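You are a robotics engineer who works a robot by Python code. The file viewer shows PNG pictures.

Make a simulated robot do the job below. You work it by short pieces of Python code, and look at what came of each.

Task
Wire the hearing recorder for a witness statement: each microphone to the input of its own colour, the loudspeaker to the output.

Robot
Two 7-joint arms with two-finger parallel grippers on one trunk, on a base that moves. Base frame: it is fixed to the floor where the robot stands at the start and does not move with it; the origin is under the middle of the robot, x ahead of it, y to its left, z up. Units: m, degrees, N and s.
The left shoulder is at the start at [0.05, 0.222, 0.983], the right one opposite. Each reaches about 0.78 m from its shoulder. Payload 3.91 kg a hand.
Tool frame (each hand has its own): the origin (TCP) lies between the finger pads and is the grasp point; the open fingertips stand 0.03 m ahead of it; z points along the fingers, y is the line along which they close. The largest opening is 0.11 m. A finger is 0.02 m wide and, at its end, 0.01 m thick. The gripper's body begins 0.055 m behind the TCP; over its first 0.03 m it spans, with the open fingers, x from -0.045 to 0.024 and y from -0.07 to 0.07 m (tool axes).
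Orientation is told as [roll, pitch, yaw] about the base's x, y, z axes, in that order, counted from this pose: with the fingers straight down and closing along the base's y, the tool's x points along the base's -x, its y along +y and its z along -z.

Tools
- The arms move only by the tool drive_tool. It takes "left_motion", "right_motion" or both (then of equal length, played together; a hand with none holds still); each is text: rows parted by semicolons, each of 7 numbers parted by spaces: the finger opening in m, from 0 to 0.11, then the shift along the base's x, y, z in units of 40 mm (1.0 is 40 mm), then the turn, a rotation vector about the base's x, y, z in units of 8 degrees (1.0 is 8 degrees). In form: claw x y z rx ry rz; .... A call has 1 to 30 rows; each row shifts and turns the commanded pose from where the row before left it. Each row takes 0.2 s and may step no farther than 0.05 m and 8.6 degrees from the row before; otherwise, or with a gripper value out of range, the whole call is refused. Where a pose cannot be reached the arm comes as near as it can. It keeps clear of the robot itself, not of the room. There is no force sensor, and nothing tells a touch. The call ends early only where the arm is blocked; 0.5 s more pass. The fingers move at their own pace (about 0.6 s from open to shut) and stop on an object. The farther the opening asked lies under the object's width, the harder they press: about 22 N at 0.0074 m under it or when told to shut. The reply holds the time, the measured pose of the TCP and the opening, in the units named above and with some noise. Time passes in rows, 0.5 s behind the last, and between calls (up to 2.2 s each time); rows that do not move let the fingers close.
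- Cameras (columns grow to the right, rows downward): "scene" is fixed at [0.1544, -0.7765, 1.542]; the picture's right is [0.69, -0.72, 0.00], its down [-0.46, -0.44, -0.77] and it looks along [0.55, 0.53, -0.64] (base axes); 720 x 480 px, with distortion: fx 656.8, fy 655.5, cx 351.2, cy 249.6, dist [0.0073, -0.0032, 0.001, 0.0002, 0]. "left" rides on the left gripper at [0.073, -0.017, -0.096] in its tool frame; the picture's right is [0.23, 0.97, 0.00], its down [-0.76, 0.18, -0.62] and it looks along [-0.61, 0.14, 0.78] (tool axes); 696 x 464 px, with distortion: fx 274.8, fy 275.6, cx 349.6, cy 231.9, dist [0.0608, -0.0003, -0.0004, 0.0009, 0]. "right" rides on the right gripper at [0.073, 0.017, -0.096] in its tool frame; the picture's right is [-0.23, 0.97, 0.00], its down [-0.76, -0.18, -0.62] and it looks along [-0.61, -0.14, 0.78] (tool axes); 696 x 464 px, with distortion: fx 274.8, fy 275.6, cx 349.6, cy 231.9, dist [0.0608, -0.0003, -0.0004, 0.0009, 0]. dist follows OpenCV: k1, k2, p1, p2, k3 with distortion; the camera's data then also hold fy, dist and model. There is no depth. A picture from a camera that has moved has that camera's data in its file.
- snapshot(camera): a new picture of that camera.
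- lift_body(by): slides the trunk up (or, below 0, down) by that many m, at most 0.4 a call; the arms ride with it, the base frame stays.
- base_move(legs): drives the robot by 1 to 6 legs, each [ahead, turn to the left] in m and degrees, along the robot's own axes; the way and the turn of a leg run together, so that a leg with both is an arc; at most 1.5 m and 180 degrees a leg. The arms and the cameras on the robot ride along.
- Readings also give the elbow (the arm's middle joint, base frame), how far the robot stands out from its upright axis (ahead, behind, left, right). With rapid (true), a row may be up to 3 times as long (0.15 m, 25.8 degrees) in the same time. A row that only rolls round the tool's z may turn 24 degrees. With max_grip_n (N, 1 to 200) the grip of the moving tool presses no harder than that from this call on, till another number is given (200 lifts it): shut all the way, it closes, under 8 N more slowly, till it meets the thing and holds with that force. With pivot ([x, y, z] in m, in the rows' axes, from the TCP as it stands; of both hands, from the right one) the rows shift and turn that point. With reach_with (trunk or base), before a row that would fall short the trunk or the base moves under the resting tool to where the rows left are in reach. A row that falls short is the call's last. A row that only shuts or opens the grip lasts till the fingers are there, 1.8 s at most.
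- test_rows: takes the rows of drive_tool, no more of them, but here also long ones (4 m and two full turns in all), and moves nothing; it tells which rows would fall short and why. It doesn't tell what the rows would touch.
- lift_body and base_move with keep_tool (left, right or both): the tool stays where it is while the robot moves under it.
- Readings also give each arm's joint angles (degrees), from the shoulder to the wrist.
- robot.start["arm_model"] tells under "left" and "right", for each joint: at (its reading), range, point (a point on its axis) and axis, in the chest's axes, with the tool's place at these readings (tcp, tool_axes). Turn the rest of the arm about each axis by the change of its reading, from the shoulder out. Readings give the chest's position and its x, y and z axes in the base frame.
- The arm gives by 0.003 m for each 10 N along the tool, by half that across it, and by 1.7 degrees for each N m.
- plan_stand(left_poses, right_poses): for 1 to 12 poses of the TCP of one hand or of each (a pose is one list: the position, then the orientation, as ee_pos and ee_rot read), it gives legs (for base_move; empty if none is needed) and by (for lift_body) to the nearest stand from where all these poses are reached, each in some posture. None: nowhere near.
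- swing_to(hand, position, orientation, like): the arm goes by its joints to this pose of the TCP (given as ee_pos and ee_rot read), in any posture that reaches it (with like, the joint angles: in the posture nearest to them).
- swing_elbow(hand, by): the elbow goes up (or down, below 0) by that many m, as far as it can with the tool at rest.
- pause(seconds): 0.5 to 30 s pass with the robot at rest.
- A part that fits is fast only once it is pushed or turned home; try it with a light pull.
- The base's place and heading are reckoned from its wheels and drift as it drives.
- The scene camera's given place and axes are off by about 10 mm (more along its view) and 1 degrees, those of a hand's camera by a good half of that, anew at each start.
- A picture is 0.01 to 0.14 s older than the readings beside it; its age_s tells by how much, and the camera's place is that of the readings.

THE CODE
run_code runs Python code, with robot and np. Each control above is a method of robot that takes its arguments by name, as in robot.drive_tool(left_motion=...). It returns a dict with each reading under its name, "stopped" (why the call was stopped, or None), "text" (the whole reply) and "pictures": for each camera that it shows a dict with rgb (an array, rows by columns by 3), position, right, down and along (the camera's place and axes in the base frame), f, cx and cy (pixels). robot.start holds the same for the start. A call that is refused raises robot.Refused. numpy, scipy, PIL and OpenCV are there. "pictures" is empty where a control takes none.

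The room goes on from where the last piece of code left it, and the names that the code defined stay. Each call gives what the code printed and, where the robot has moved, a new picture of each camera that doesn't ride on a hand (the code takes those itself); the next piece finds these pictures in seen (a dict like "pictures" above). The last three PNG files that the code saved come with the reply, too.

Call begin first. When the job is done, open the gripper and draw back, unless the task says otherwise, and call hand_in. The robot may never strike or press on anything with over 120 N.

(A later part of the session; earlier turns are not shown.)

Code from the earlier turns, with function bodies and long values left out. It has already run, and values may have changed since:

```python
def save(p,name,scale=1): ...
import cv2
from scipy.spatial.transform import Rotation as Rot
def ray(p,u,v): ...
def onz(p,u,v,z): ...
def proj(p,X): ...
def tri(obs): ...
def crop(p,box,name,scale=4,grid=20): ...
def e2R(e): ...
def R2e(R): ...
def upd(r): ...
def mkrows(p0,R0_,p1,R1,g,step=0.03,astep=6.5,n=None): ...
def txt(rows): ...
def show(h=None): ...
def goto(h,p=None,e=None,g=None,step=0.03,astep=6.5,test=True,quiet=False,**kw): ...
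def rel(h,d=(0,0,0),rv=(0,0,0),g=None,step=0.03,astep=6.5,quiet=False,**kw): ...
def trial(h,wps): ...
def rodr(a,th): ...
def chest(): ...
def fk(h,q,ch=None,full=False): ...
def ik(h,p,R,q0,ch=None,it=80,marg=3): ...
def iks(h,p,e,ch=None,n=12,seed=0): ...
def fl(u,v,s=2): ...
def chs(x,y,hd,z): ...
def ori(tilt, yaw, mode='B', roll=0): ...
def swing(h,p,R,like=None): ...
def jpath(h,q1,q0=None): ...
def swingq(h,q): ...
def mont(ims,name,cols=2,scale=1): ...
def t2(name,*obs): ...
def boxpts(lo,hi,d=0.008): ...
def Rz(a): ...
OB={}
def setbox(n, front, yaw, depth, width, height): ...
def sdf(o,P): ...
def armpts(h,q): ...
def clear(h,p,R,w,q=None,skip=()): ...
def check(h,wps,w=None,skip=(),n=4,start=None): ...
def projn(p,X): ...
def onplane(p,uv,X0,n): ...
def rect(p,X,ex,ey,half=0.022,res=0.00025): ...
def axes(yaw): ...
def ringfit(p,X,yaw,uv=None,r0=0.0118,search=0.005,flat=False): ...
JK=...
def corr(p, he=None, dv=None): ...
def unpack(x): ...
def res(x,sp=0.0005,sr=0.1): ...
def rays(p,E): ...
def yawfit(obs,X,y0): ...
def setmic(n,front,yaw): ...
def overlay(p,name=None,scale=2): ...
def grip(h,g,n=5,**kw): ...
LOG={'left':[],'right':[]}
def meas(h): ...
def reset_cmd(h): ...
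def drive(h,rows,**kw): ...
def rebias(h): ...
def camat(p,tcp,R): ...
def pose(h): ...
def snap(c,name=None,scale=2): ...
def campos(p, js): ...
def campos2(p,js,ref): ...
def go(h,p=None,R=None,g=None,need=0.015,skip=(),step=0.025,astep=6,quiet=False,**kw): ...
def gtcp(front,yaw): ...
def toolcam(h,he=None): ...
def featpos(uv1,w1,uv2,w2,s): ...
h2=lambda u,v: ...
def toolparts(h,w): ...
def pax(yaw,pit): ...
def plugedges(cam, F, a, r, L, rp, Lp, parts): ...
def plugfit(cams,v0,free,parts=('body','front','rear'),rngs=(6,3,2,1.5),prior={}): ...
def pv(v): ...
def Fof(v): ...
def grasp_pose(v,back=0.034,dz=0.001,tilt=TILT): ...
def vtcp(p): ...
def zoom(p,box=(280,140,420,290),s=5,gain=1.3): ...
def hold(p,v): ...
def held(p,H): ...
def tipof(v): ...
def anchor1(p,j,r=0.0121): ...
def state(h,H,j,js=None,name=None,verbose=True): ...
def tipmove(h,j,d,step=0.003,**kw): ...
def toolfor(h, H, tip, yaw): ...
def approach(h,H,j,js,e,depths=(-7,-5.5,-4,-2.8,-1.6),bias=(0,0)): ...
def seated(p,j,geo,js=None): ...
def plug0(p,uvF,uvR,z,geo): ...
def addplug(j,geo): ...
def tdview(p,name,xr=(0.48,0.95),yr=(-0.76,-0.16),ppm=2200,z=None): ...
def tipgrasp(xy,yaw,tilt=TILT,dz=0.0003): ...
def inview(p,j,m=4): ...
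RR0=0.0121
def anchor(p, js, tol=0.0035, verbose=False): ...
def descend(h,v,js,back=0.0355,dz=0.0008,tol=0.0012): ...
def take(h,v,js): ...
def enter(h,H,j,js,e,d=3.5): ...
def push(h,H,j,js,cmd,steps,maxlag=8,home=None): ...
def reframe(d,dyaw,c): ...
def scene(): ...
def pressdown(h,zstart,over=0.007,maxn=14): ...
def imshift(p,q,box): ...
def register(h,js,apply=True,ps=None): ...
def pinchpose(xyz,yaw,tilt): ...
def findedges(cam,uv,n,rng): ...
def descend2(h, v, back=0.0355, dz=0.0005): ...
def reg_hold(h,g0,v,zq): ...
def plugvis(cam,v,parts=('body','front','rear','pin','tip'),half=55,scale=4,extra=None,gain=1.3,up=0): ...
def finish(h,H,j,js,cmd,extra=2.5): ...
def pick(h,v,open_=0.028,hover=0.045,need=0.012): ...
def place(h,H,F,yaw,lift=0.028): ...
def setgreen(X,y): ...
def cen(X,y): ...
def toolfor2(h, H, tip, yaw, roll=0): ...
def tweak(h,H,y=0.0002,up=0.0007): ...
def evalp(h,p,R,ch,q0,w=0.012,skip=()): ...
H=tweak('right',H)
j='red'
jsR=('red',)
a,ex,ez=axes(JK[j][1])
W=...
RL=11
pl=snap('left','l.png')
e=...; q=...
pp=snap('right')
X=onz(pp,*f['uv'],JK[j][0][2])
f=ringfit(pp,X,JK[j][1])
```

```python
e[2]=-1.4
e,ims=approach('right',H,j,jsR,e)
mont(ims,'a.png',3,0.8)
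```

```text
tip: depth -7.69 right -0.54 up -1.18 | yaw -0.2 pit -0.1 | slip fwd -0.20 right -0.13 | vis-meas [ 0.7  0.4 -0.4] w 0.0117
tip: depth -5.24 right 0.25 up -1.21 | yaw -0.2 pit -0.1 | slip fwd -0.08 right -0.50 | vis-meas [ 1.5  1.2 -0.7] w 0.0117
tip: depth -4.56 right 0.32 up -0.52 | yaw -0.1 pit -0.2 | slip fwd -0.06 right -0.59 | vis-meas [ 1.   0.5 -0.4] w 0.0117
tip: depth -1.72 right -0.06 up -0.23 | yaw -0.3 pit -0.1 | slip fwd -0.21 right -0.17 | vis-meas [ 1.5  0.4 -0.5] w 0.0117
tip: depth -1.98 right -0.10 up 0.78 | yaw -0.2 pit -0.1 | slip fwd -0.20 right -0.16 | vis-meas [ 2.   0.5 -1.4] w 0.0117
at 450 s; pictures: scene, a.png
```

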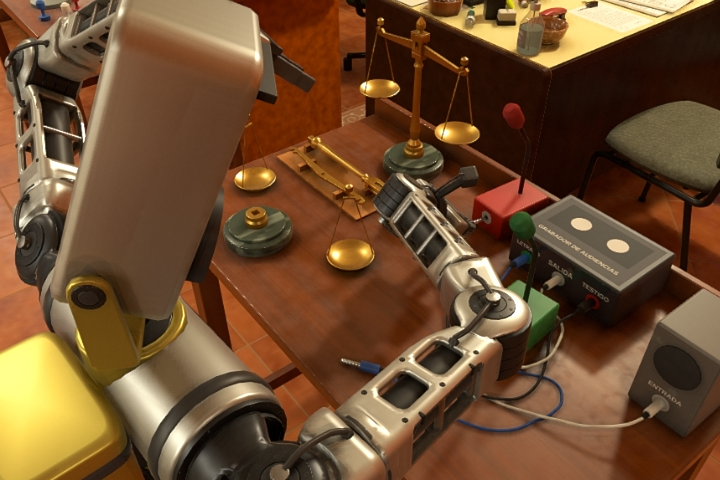

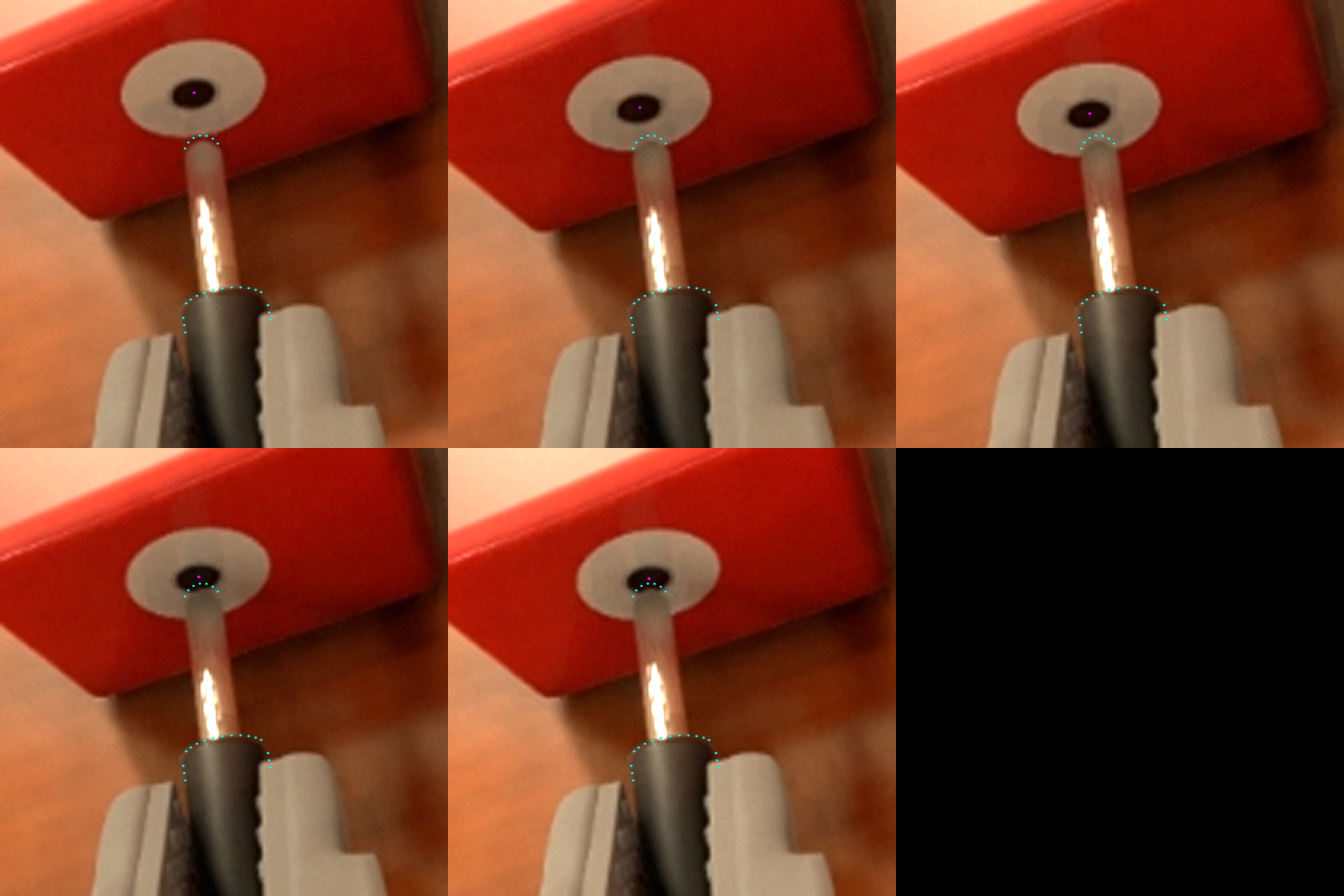

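```python
e0=e.copy()
e,im1=enter('right',H,j,jsR,e,d=4)
def slid(h,j):
    p=snap(h);f=ringfit(p,*JK[j],search=.009);X=onz(p,*f['uv'],JK[j][0][2]);return np.round((X-JK[j][0])*1000,1)
print(slid('right',j))
e,im2=enter('right',H,j,jsR,e*[1,0,0],d=3)
print(slid('right',j))
mont([im1,im2],'a.png',2,1)
```

```text
tip: depth 3.69 right 0.07 up 1.31 | yaw -0.2 pit -0.0 | slip fwd -0.24 right -0.01 | vis-meas [ 0.8  0.2 -1.1] w 0.0117
[0.  0.1 0. ]
tip: depth 5.75 right 0.15 up 1.55 | yaw -0.1 pit -0.1 | slip fwd -0.32 right 0.06 | vis-meas [ 1.3  1.1 -1.5] w 0.0117
[-0.3 -0.8  0. ]
at 452 s; pictures: scene, a.png
```

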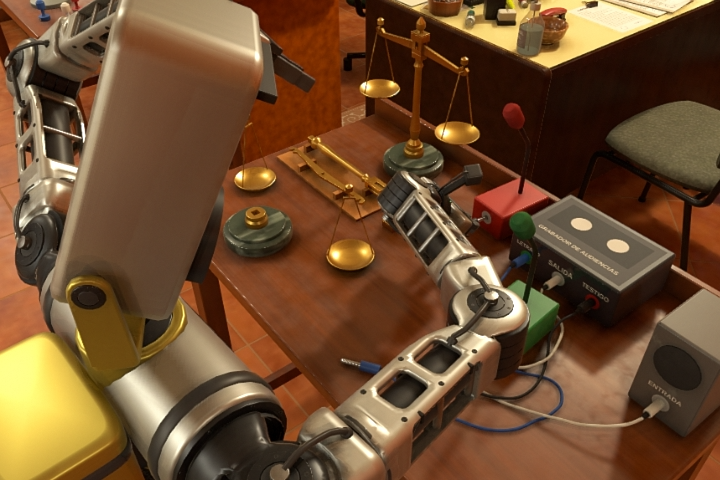

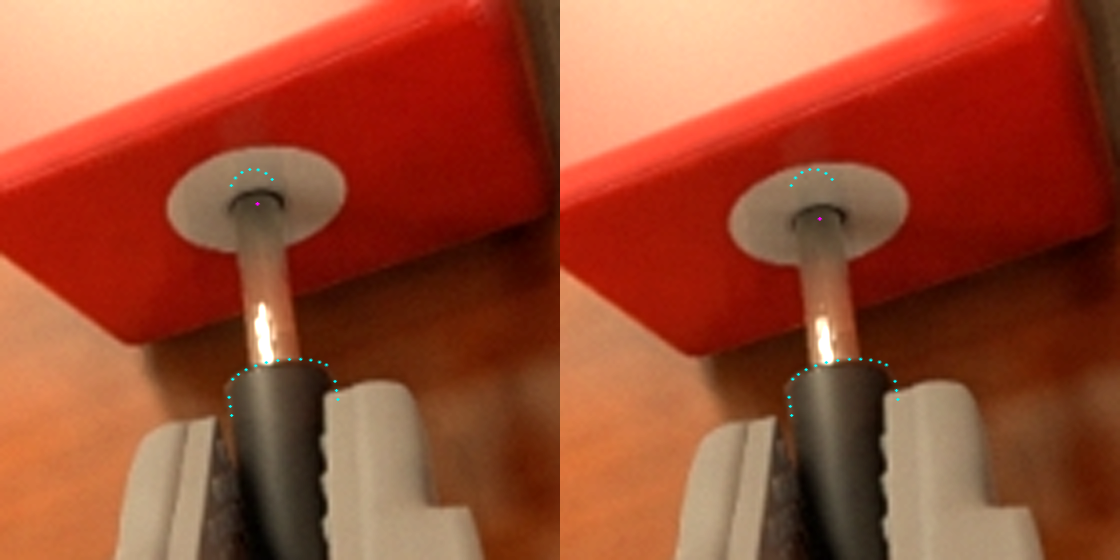

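```python
anchor.__defaults__=(0.012,False)
def push2(h,H,j,steps,S,stop=None):
    a,ex,ez=axes(JK[j][1]);ims=[]
    for d in steps:
        if d: tipmove(h,j,(d,0,0),step=0.0012);S['cmd']+=d
        p=snap(h);hv=held(p,H);mv=(tipof(hv)-S['J0'])@a*1000
        try:
            f=ringfit(p,*JK[j],search=.007);X=onz(p,*f['uv'],JK[j][0][2]);sl=(X-S['J0'])
            if f['q']<.4: JK[j][0]=X
            dep=(tipof(hv)-X)@a*1000
        except Exception as E: sl=np.zeros(3);dep=np.nan;f=dict(q=9,r=0)
        # depth from the ring's bearing alone, with the pin taken to lie on the jack's axis
        F=Fof(hv);ax_=pax(hv['yaw'],hv['pit']);o,dr=ray(p,*f['uv']) if 'uv' in f else (F,ez)
        t=np.linalg.lstsq(np.c_[ax_,-dr],o-F,rcond=None)[0];miss=(o+dr*t[1]-F-ax_*t[0])@ex*1000
        dep2=(H['geo']['Lp']-t[0])*1000
        w=plugfit([p],hv,['x','y'],parts=('front','nose'),rngs=(3,1.5));s2=(Fof(w)-Fof(hv))@a*1000
        print('cmd %.1f moved %.1f | depth %.2f miss %.2f slip %.2f | slid %.1f side %.1f q %.2f r %.2f | yaw %.1f pit %.1f'%(S['cmd'],mv,dep2,miss,s2,sl@a*1000,sl@ex*1000,f['q'],f['r']*1000,hv['yaw']-JK[j][1],hv['pit']))
        ims.append(plugvis(p,hv,half=70,extra=projn(p,JK[j][0]),parts=('front','nose')))
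        S.update(dep=dep2,sl=sl@a*1000,mv=mv,p=p)
        if stop and stop(S): break
    mont(ims[-6:],'a.png',3,0.8)
S=dict(cmd=5.0,J0=JK[j][0].copy())
push2('right',H,j,[0,4,4,3,2,2,2,2],S,stop=lambda S:S['cmd']-S['mv']>8 or S['sl']>8)
```

```text
cmd 5.0 moved 4.7 | depth 6.68 miss 0.34 slip -0.12 | slid -0.1 side 0.8 q 0.07 r 12.30 | yaw -0.1 pit -0.1
cmd 9.0 moved 9.0 | depth 10.47 miss 0.23 slip -0.51 | slid 0.2 side -0.2 q 0.07 r 12.18 | yaw -0.3 pit -0.1
cmd 13.0 moved 10.6 | depth 12.13 miss 0.28 slip 0.14 | slid -0.8 side 1.4 q 0.09 r 12.28 | yaw -0.3 pit -0.5
cmd 16.0 moved 11.7 | depth 13.12 miss 0.35 slip 0.17 | slid -0.2 side -0.7 q 0.07 r 12.09 | yaw -0.2 pit -0.5
cmd 18.0 moved 14.7 | depth 15.07 miss 0.26 slip -0.05 | slid 1.3 side -2.0 q 0.06 r 11.97 | yaw -0.0 pit -0.7
cmd 20.0 moved 15.5 | depth 16.36 miss 0.20 slip -0.06 | slid 0.7 side -1.9 q 0.10 r 12.28 | yaw 0.1 pit -0.6
cmd 22.0 moved 16.9 | depth 17.74 miss 0.15 slip -0.01 | slid 0.5 side -2.7 q 0.08 r 12.19 | yaw 0.1 pit -0.6
cmd 24.0 moved 18.9 | depth 18.16 miss 0.18 slip -0.04 | slid 2.0 side -1.7 q 0.10 r 11.88 | yaw -0.1 pit -0.6
at 457 s; pictures: scene, a.png
```

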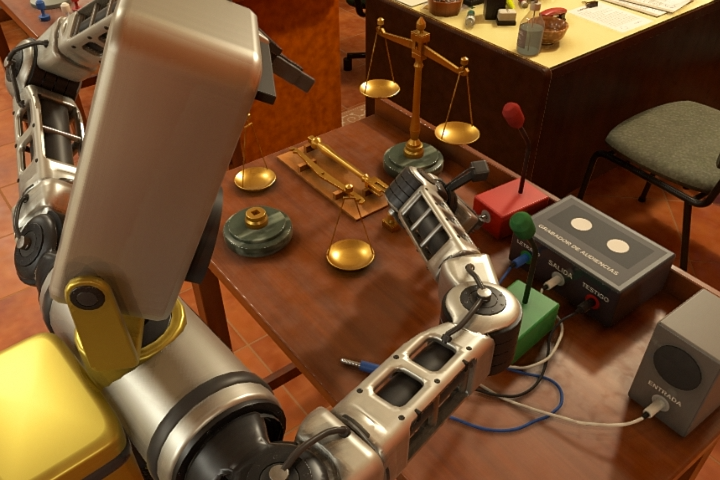

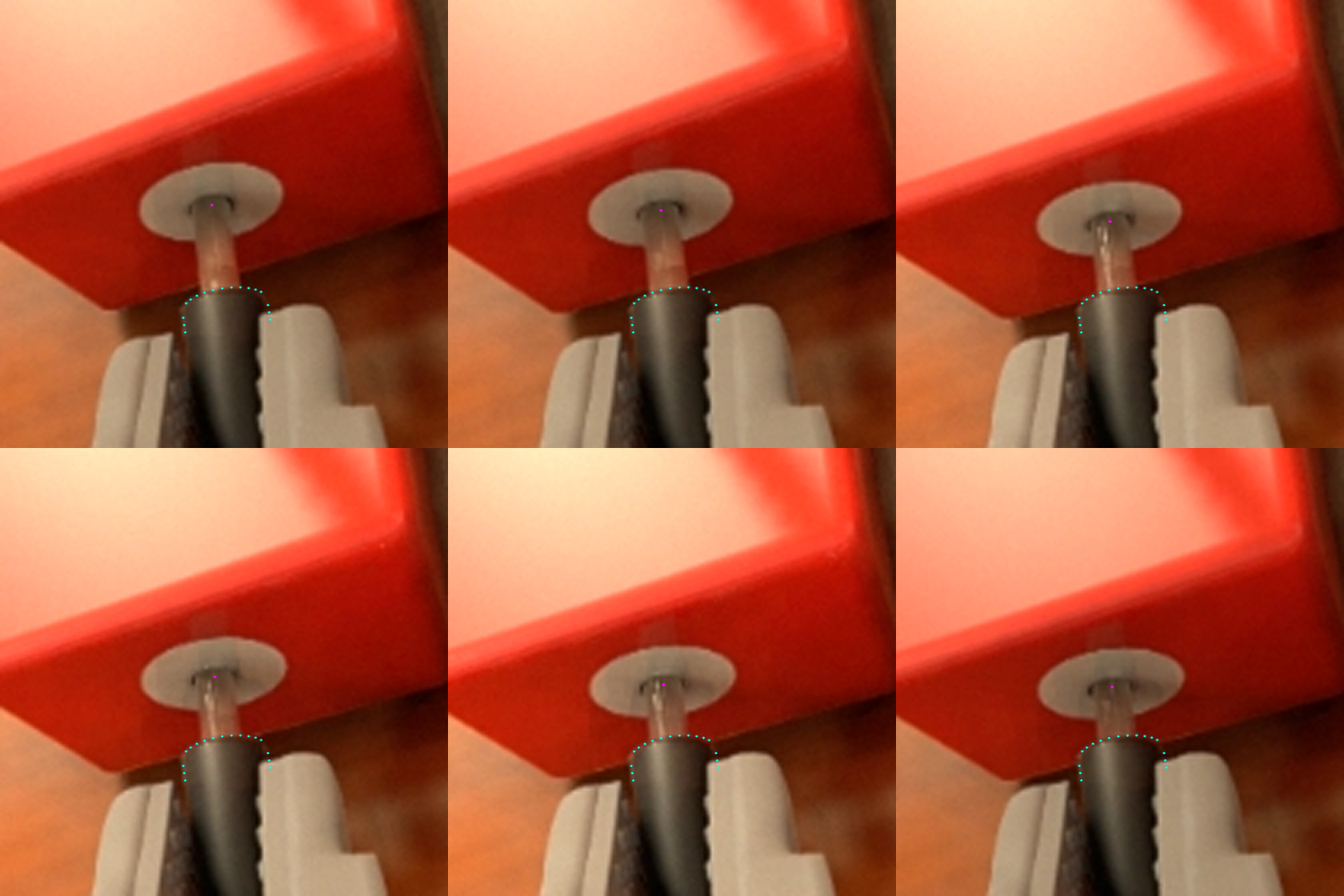

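```python
pl2=snap('left','l.png');p=snap('right');overlay(p,'r.png')
A=cv2.resize(pl['rgb'][10:130,350:450],None,fx=6,fy=6,interpolation=cv2.INTER_CUBIC);B=cv2.resize(pl2['rgb'][10:130,350:450],None,fx=6,fy=6,interpolation=cv2.INTER_CUBIC)
save(np.hstack([A,B,cv2.convertScaleAbs(cv2.absdiff(A,B),alpha=3)]),'a.png')
print(np.array(LOG['right'][-10:]).round(1))
f=ringfit(p,*JK[j]);print(yawfit([(p,f['E'])],JK[j][0],JK[j][1]))
```

```text
[[-1.5  1.9 -1.7 -0.1  0.2  0.2]
 [ 0.4  1.6  0.  -0.2  0.1 -0.1]
 [-0.9  2.  -1.3 -0.2  0.3  0.1]
 [-0.2  0.8 -1.1 -0.2  0.3 -0. ]
 [-2.8  2.6 -0.3 -0.1  0.5 -0.1]
 [-3.9  3.1 -0.1 -0.1  0.5  0. ]
 [-4.2  3.   0.  -0.1  0.7  0. ]
 [-3.8  3.6  1.3  0.   0.5  0.2]
 [-4.4  4.2  0.7  0.   0.5  0.2]
 [-5.5  4.6 -0.9 -0.   0.6  0.1]]
-13.025920762624583
at 457 s; pictures: l.png, r.png, a.png
```

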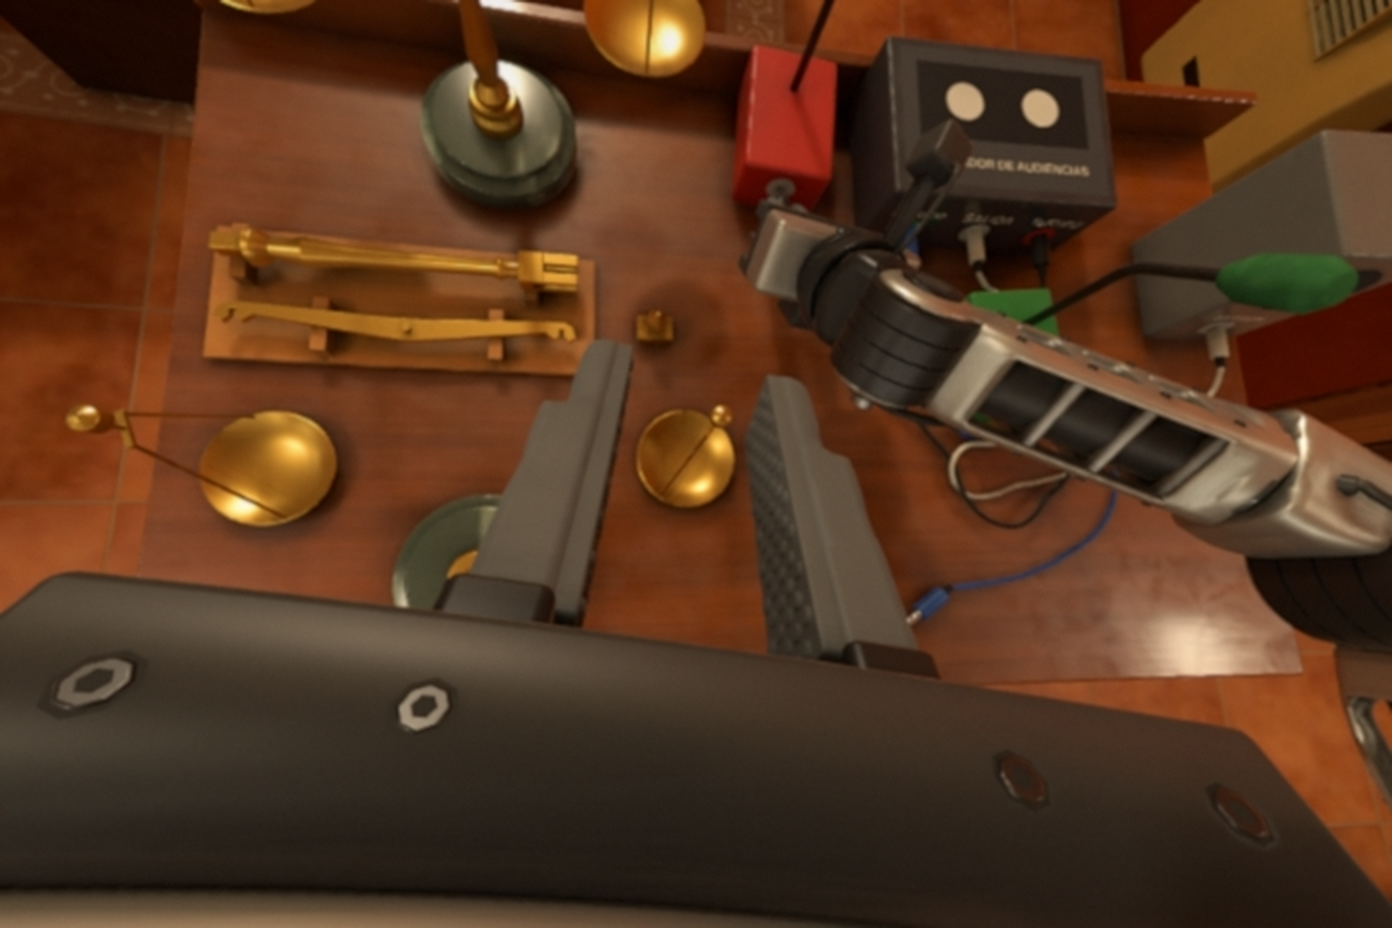

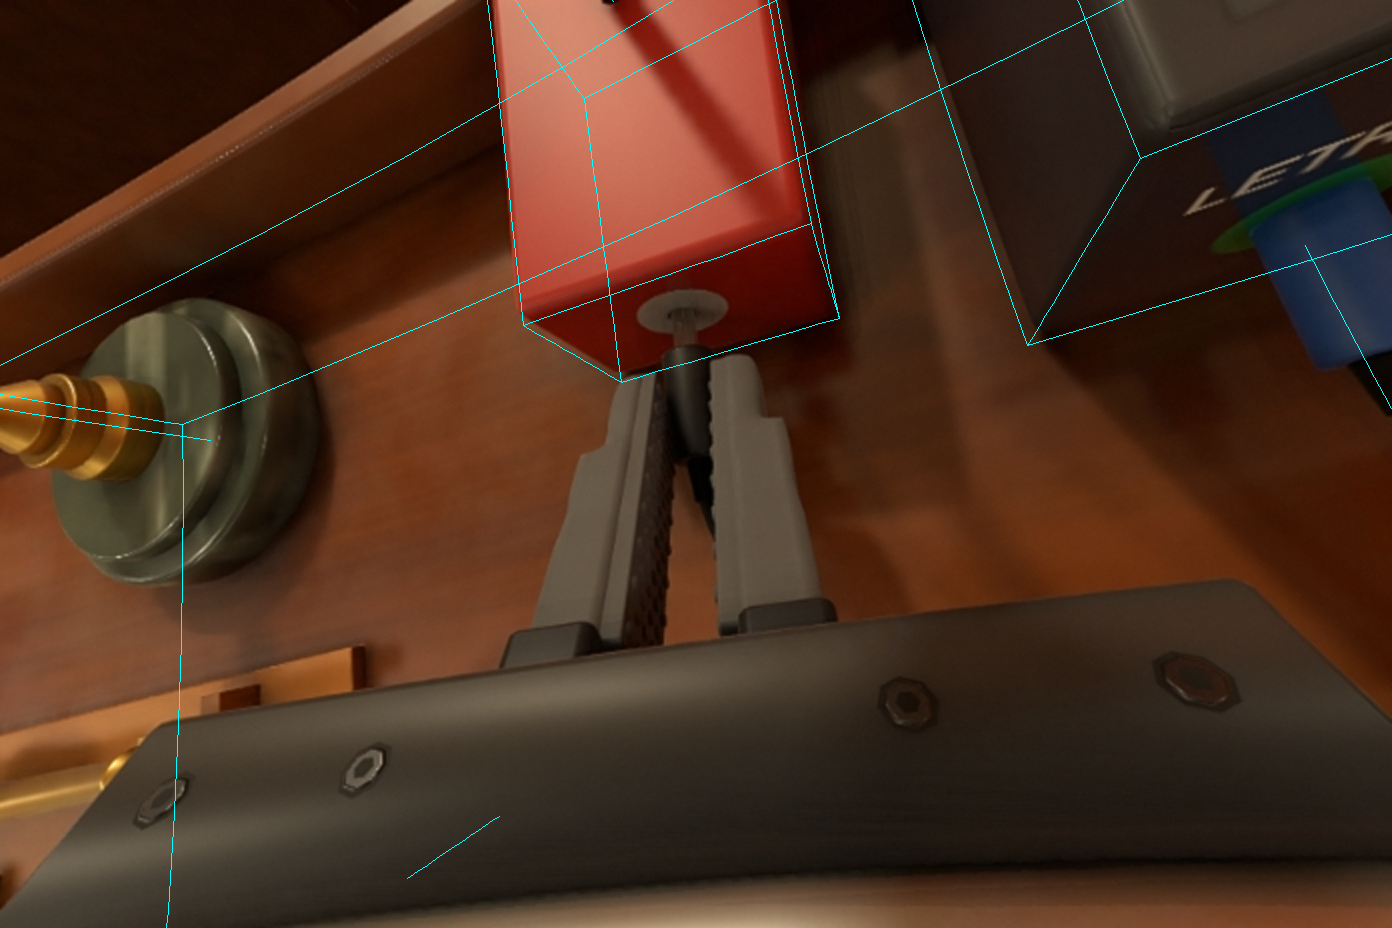

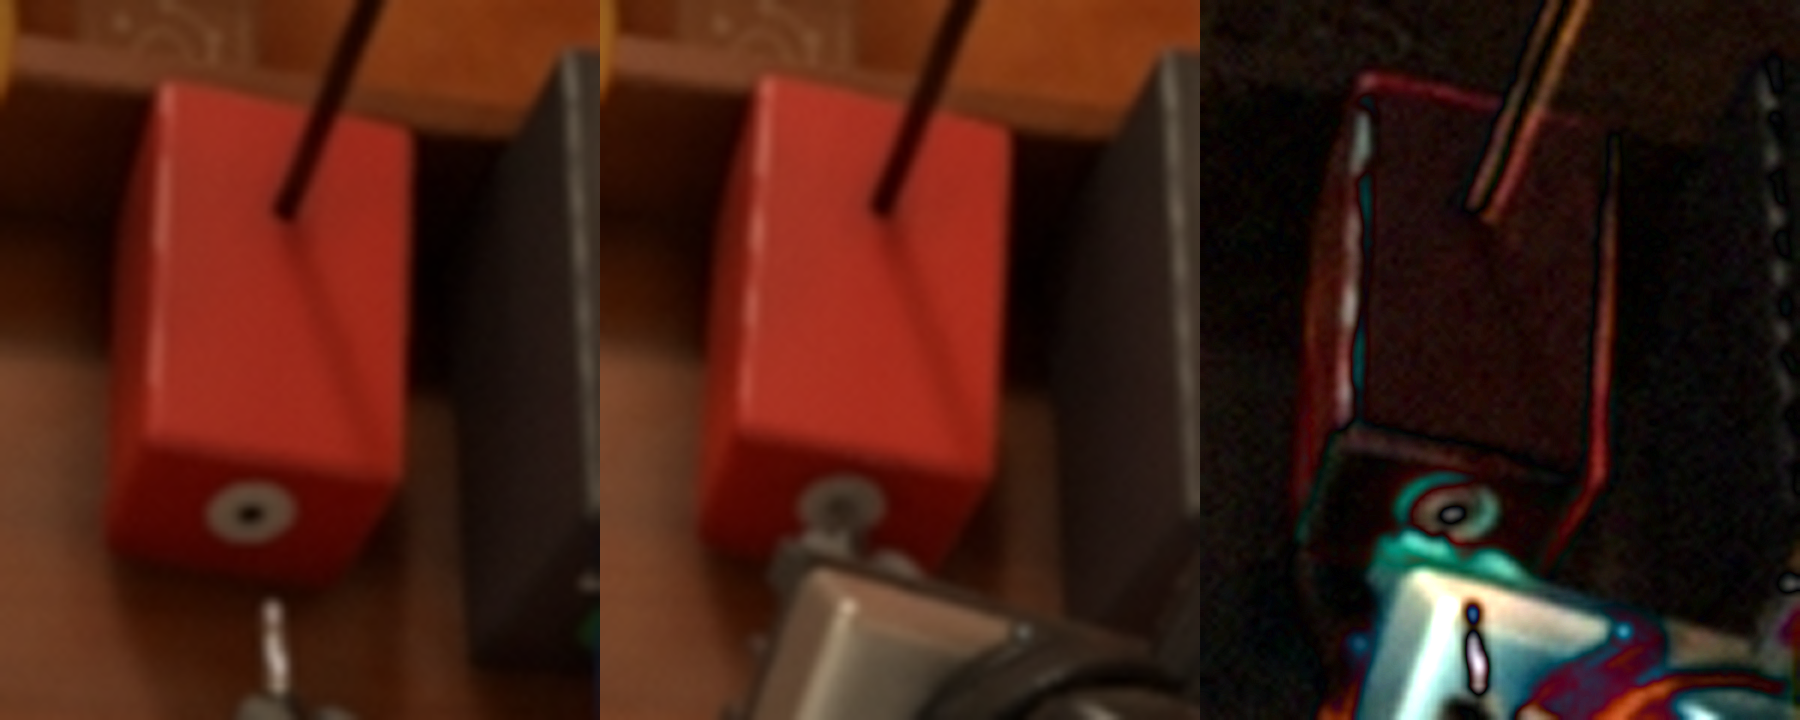

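```python
def ryaw(p,j):
    f=ringfit(p,*JK[j]);return yawfit([(p,f['E'])],JK[j][0],JK[j][1])
for side,d in [(1.5,0.5),(1.0,1.5),(0,2)]:
    if side: tipmove('right',j,(0,side,0),step=0.001)
    push2('right',H,j,[d],S);print('   mic yaw',round(ryaw(S['p'],j),2),'hand',round(held(S['p'],H)['yaw'],2),LOG['right'][-1].round(1))
save(S['p'],'r.png',2)
```

```text
cmd 24.5 moved 19.1 | depth 18.15 miss 0.22 slip -0.07 | slid 2.2 side -3.1 q 0.08 r 12.12 | yaw 0.2 pit -0.7
   mic yaw -12.89 hand -11.12 [-5.6  5.8 -0.9  0.   0.7  0.4]
cmd 26.0 moved 18.3 | depth 18.21 miss 0.12 slip -0.01 | slid 0.8 side -0.5 q 0.08 r 12.41 | yaw 0.4 pit -0.7
   mic yaw -11.83 hand -10.95 [-6.5  5.4 -0.3  0.1  0.9  0.5]
cmd 28.0 moved 19.7 | depth 18.63 miss 0.27 slip -0.10 | slid 1.8 side -0.4 q 0.11 r 12.00 | yaw 0.1 pit -1.0
   mic yaw -11.93 hand -11.24 [-8.1  5.   0.5  0.1  0.9  0.4]
at 460 s; pictures: scene, a.png, r.png
```

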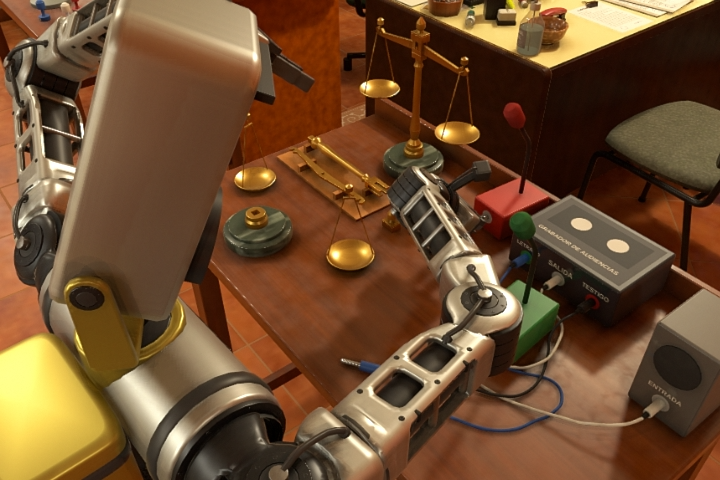

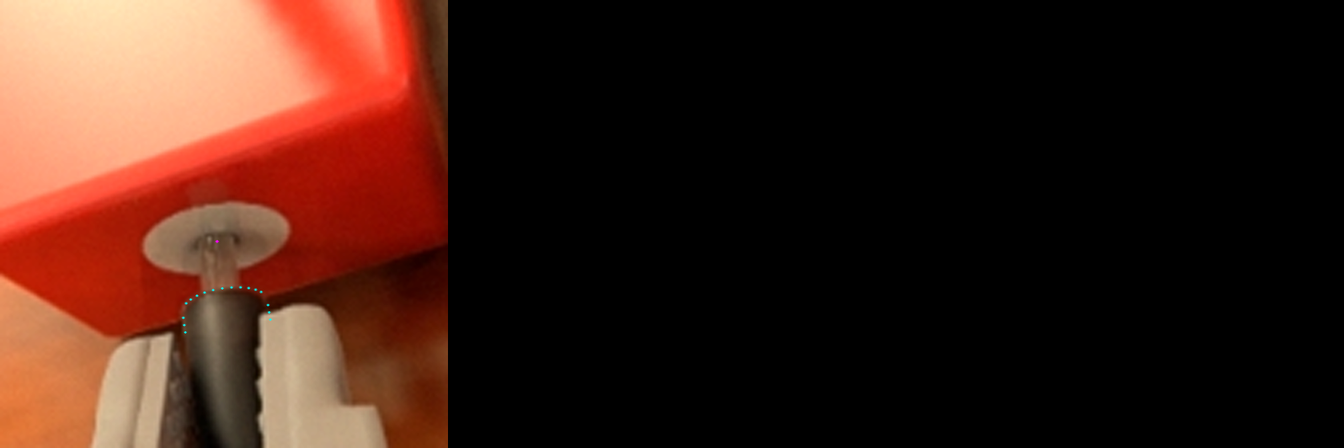

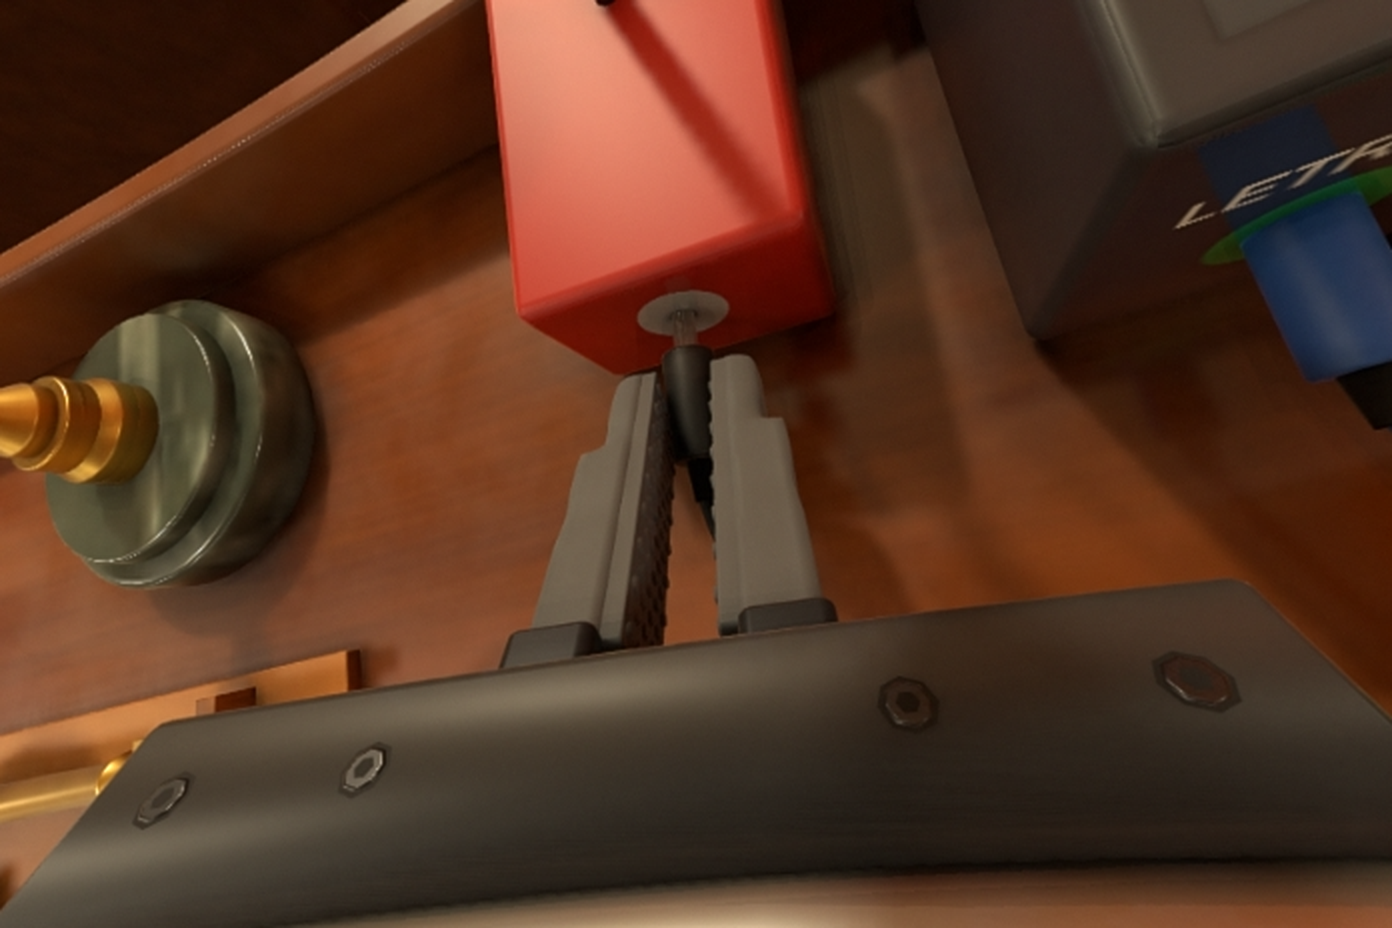

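```python
def pivotrot(h,j,pit=0,yaw=0,d=(0,0,0),inside=0.008):
    a,ex,ez=axes(JK[j][1]);rv=ex*pit+ez*yaw;P=JK[j][0]+a*inside;t=pose(h)[0]
    dd=Rot.from_rotvec(rv,degrees=True).apply(t-P)-(t-P)+(a*d[0]+ex*d[1]+ez*d[2])/1000
    rel(h,dd,rv,step=0.0012,astep=0.5,quiet=True)
def rep(d=0):
    push2('right',H,j,[d],S);print('   mic yaw',round(ryaw(S['p'],j),2),'hand',round(held(S['p'],H)['yaw'],2),LOG['right'][-1].round(1))
pivotrot('right',j,pit=1.0,yaw=-0.4);rep()
pivotrot('right',j,d=(0,0,-1.0));rep()
save(S['p'],'r.png',2)
```

```text
cmd 28.0 moved 22.1 | depth 20.43 miss 0.29 slip -0.27 | slid 2.6 side 0.3 q 0.15 r 12.10 | yaw -0.2 pit 0.1
   mic yaw -11.61 hand -11.46 [-6.6  4.7 -0.5  0.2  1.   0.4]
cmd 28.0 moved 22.3 | depth 20.56 miss 0.28 slip -0.29 | slid 2.7 side 0.4 q 0.10 r 12.22 | yaw -0.2 pit 0.1
   mic yaw -11.7 hand -11.47 [-6.5  4.6  0.4  0.2  0.9  0.4]
at 461 s; pictures: scene, a.png, r.png
```

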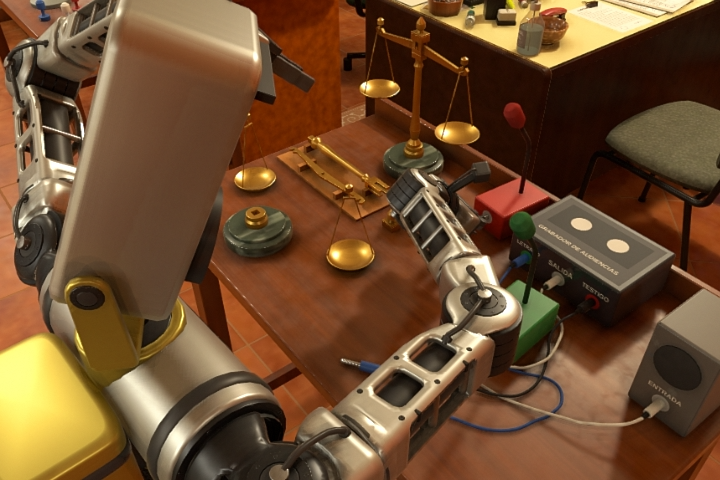

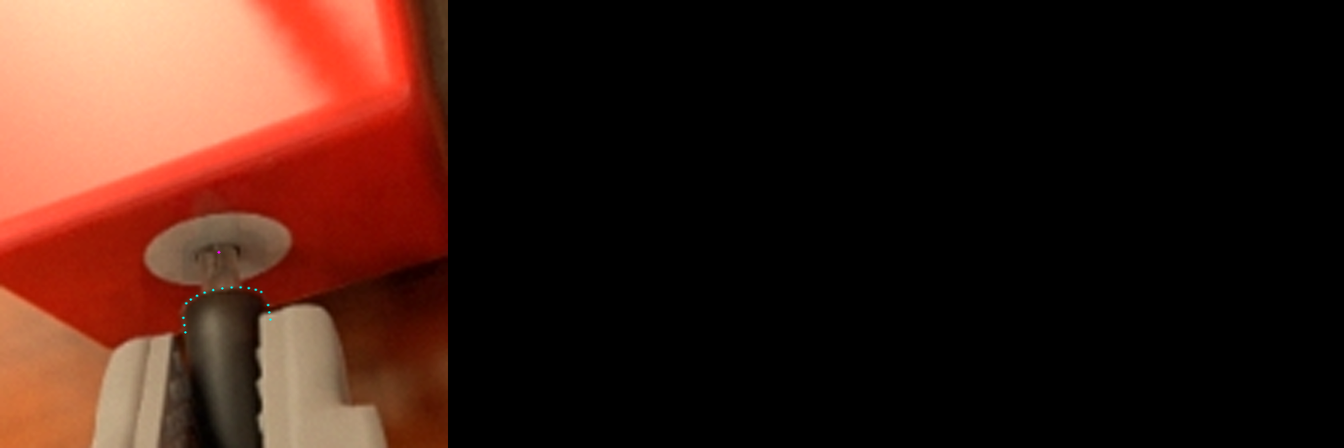

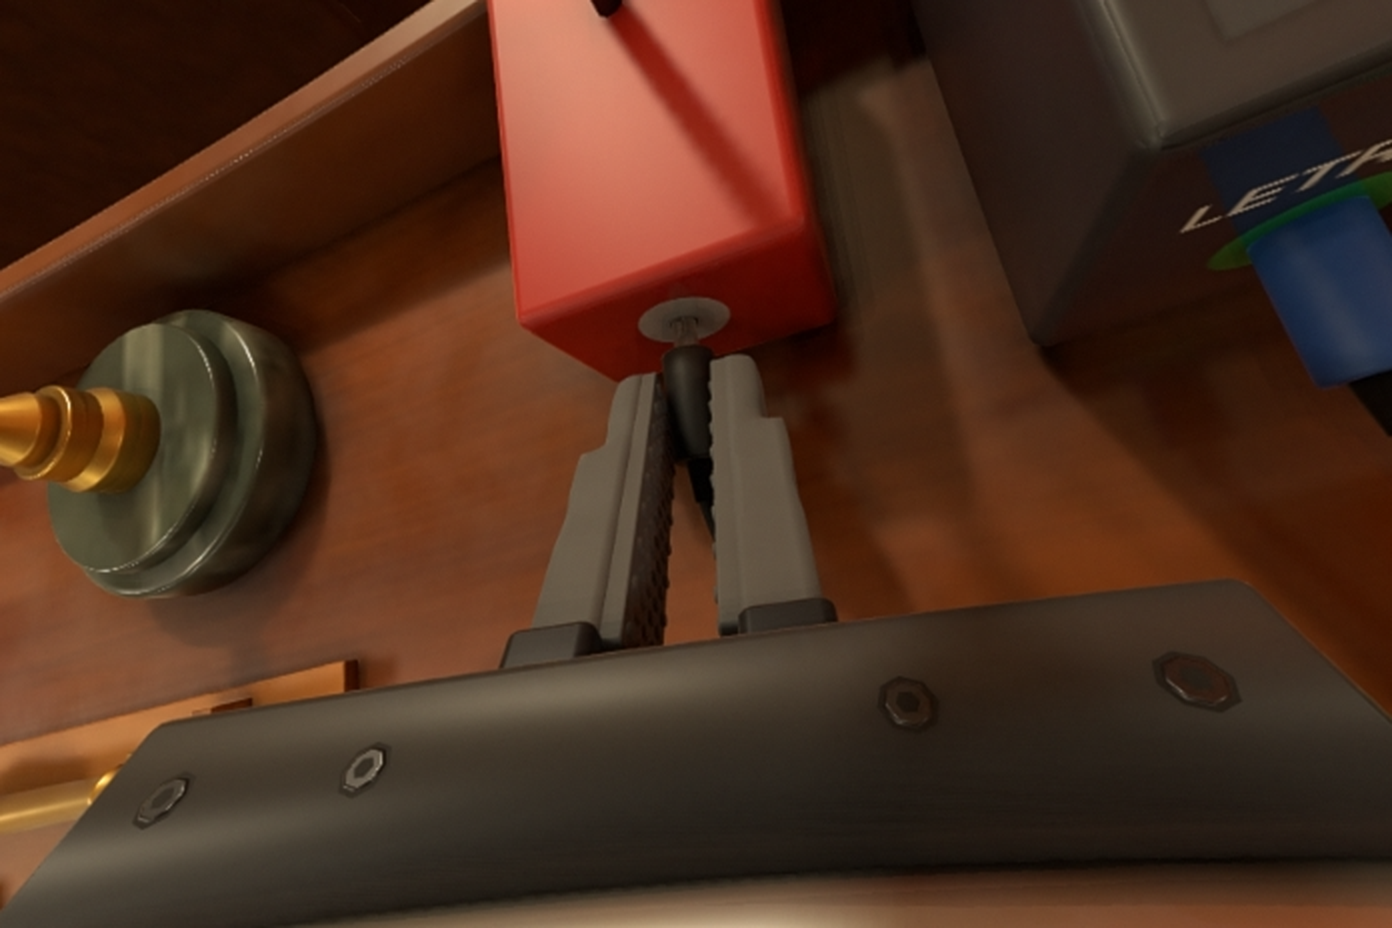

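```python
pivotrot('right',j,d=(0,0,0.7))
for k in range(4):
    rep(2)
    if S['cmd']-S['mv']>9: break
save(S['p'],'r.png',2)
```

```text
cmd 30.0 moved 23.7 | depth 23.16 miss 0.26 slip -0.30 | slid 1.7 side 0.5 q 0.13 r 12.44 | yaw -0.3 pit 0.0
   mic yaw -11.84 hand -11.59 [-5.7  5.  -0.6  0.2  1.   0.4]
cmd 32.0 moved 27.4 | depth 25.42 miss 0.21 slip -0.28 | slid 3.1 side -0.6 q 0.06 r 12.05 | yaw -0.3 pit 0.2
   mic yaw -11.54 hand -11.58 [-3.8  4.9 -0.3  0.1  0.7  0.4]
cmd 34.0 moved 28.7 | depth 28.48 miss 0.12 slip -0.21 | slid 0.7 side 0.2 q 0.15 r 12.69 | yaw -0.2 pit 0.3
   mic yaw -11.55 hand -11.55 [-4.   4.1 -0.9  0.1  0.7  0.4]
cmd 36.0 moved 32.9 | depth 30.17 miss 0.15 slip -0.24 | slid 3.4 side -0.9 q 0.08 r 11.73 | yaw -0.2 pit 0.0
   mic yaw -11.63 hand -11.52 [-4.   4.6 -1.   0.1  0.8  0.4]
at 465 s; pictures: scene, a.png, r.png
```

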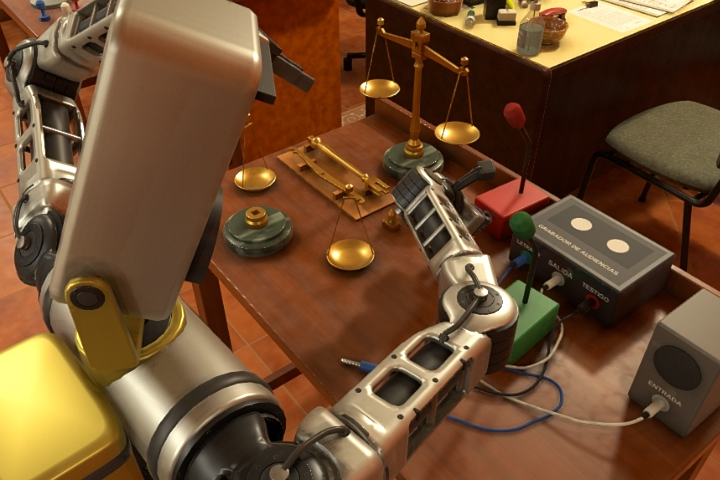

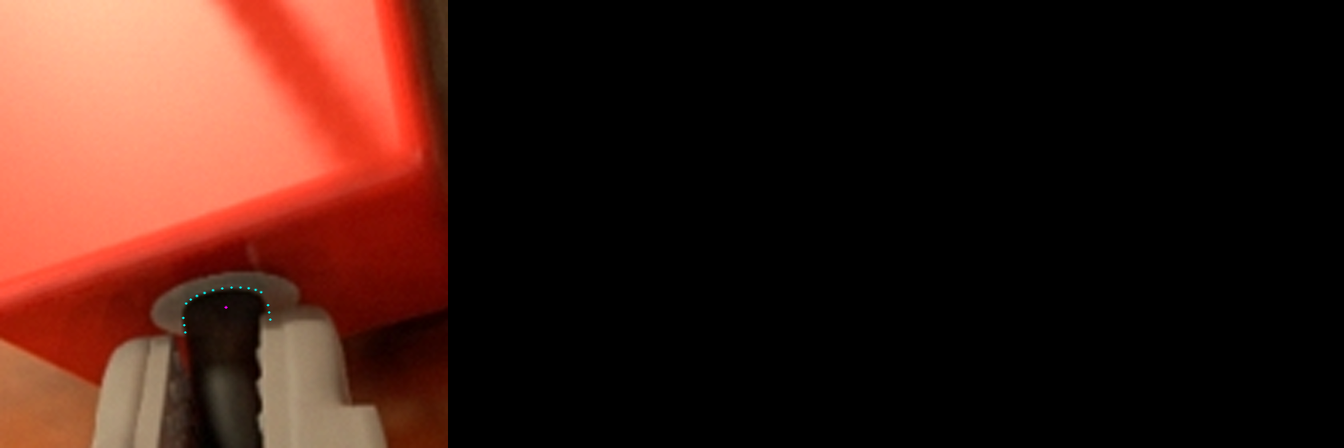

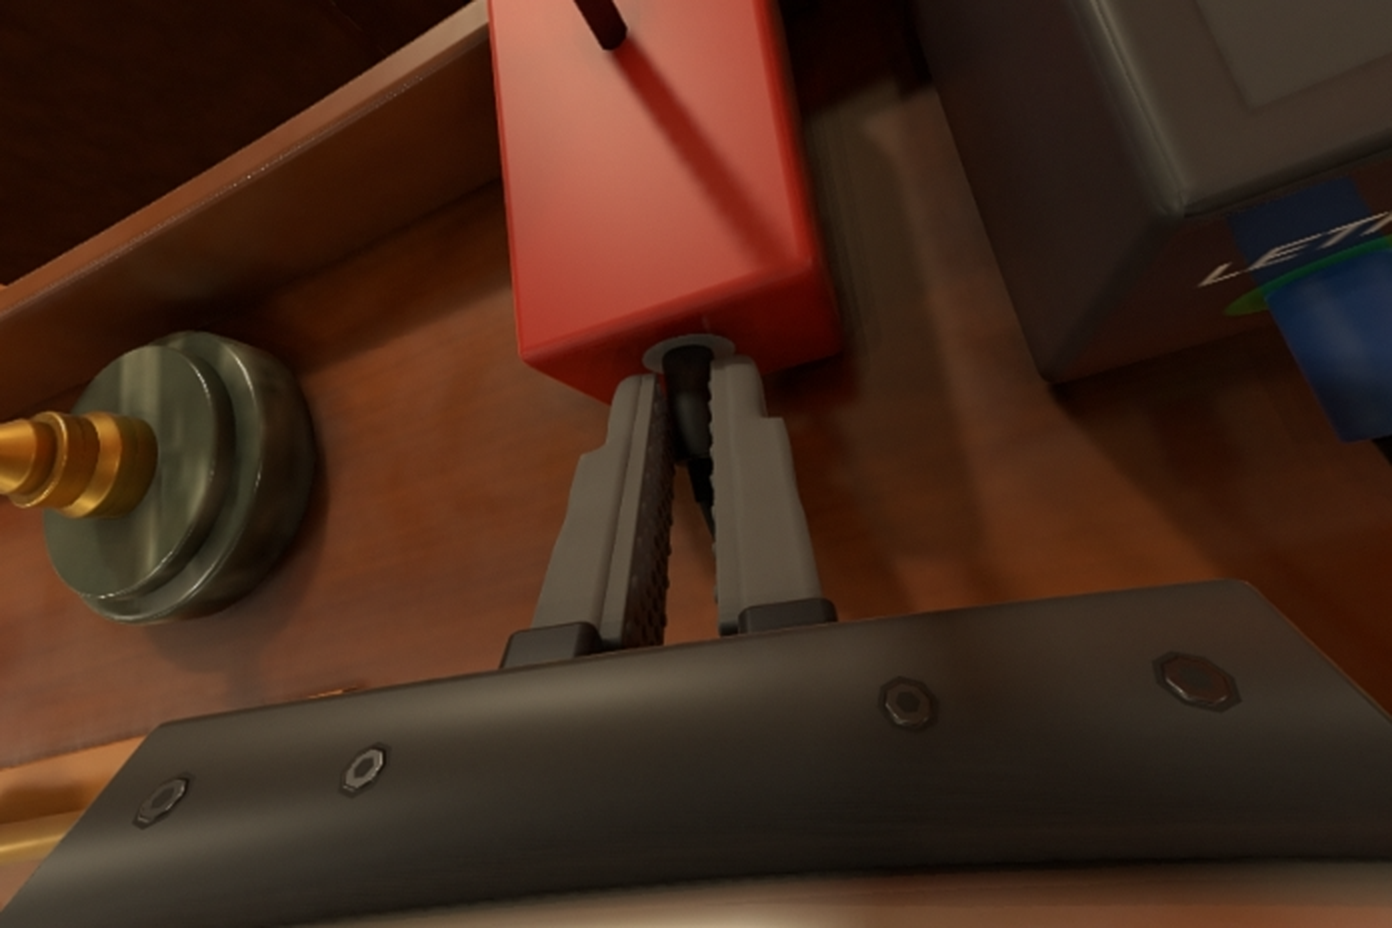

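```python
rep(1.5);pa=S['p'];rep(1.5);pb=S['p']
print('image shift of mic top edge',imshift(pa,pb,(270,130,410,175)))
```

```text
cmd 37.5 moved 33.1 | depth 30.42 miss 0.13 slip -0.18 | slid 3.3 side -1.0 q 0.09 r 12.27 | yaw -0.3 pit 0.0
   mic yaw -11.82 hand -11.56 [-5.2  4.9 -1.   0.1  0.8  0.4]
cmd 39.0 moved 33.2 | depth 30.46 miss 0.14 slip -0.22 | slid 3.4 side -0.9 q 0.10 r 12.25 | yaw -0.3 pit -0.0
   mic yaw -11.9 hand -11.56 [-6.7  5.2 -1.   0.2  0.9  0.4]
image shift of mic top edge [0.0359 0.0753]
at 466 s; pictures: scene, a.png
```

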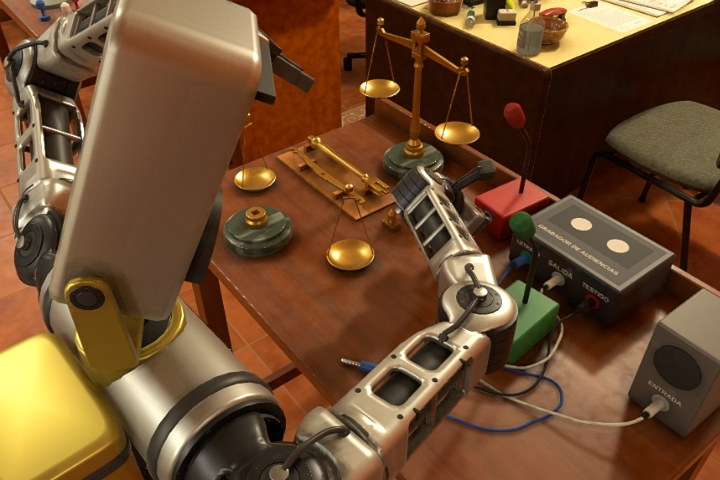

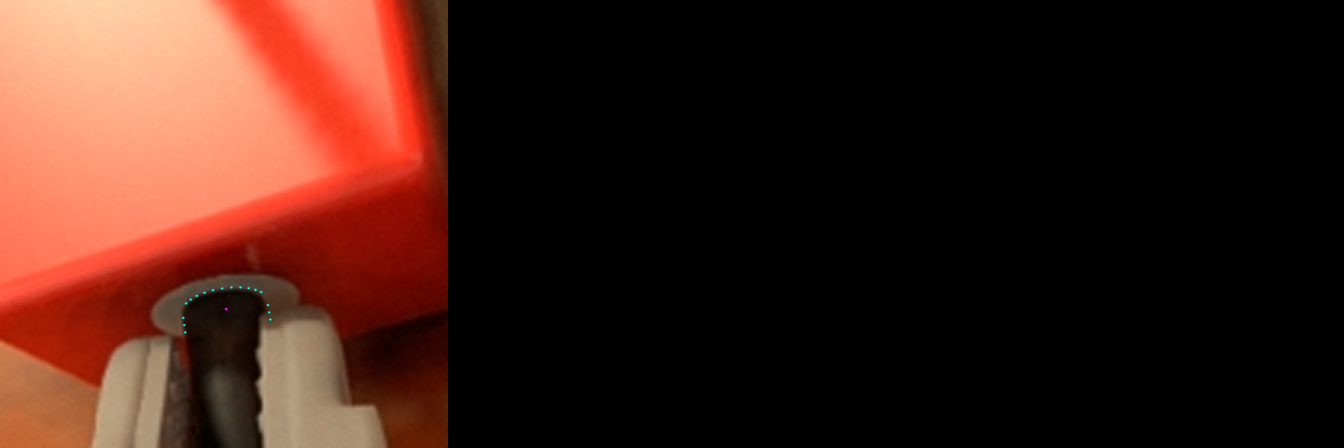

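```python
pivotrot('right',j,pit=-0.7,yaw=0.3,d=(-6.2,-2.0,0));S['cmd']-=6.2;rep()
rep(-1.8);print(imshift(pb,S['p'],(270,130,410,175)))
rep(1.8);print(imshift(pb,S['p'],(270,130,410,175)))
```

```text
cmd 32.8 moved 32.6 | depth 30.43 miss 0.09 slip -0.31 | slid 3.0 side -0.3 q 0.13 r 12.34 | yaw -0.3 pit -0.1
   mic yaw -11.84 hand -11.62 [-1.1  2.2 -1.5  0.1  0.6  0.1]
cmd 31.0 moved 32.6 | depth 30.41 miss 0.10 slip -0.27 | slid 3.0 side -0.2 q 0.11 r 12.24 | yaw -0.4 pit -0.0
   mic yaw -11.9 hand -11.66 [ 0.7  1.9 -1.6  0.1  0.5 -0.1]
[-0.0071  0.0383]
cmd 32.8 moved 31.0 | depth 30.41 miss 0.10 slip -0.29 | slid 0.8 side 1.0 q 0.12 r 12.62 | yaw -0.3 pit -0.2
   mic yaw -11.81 hand -11.64 [-1.1  2.3 -1.5 -0.   0.6 -0.1]
[0.0559 0.0401]
at 468 s; pictures: scene, a.png
```

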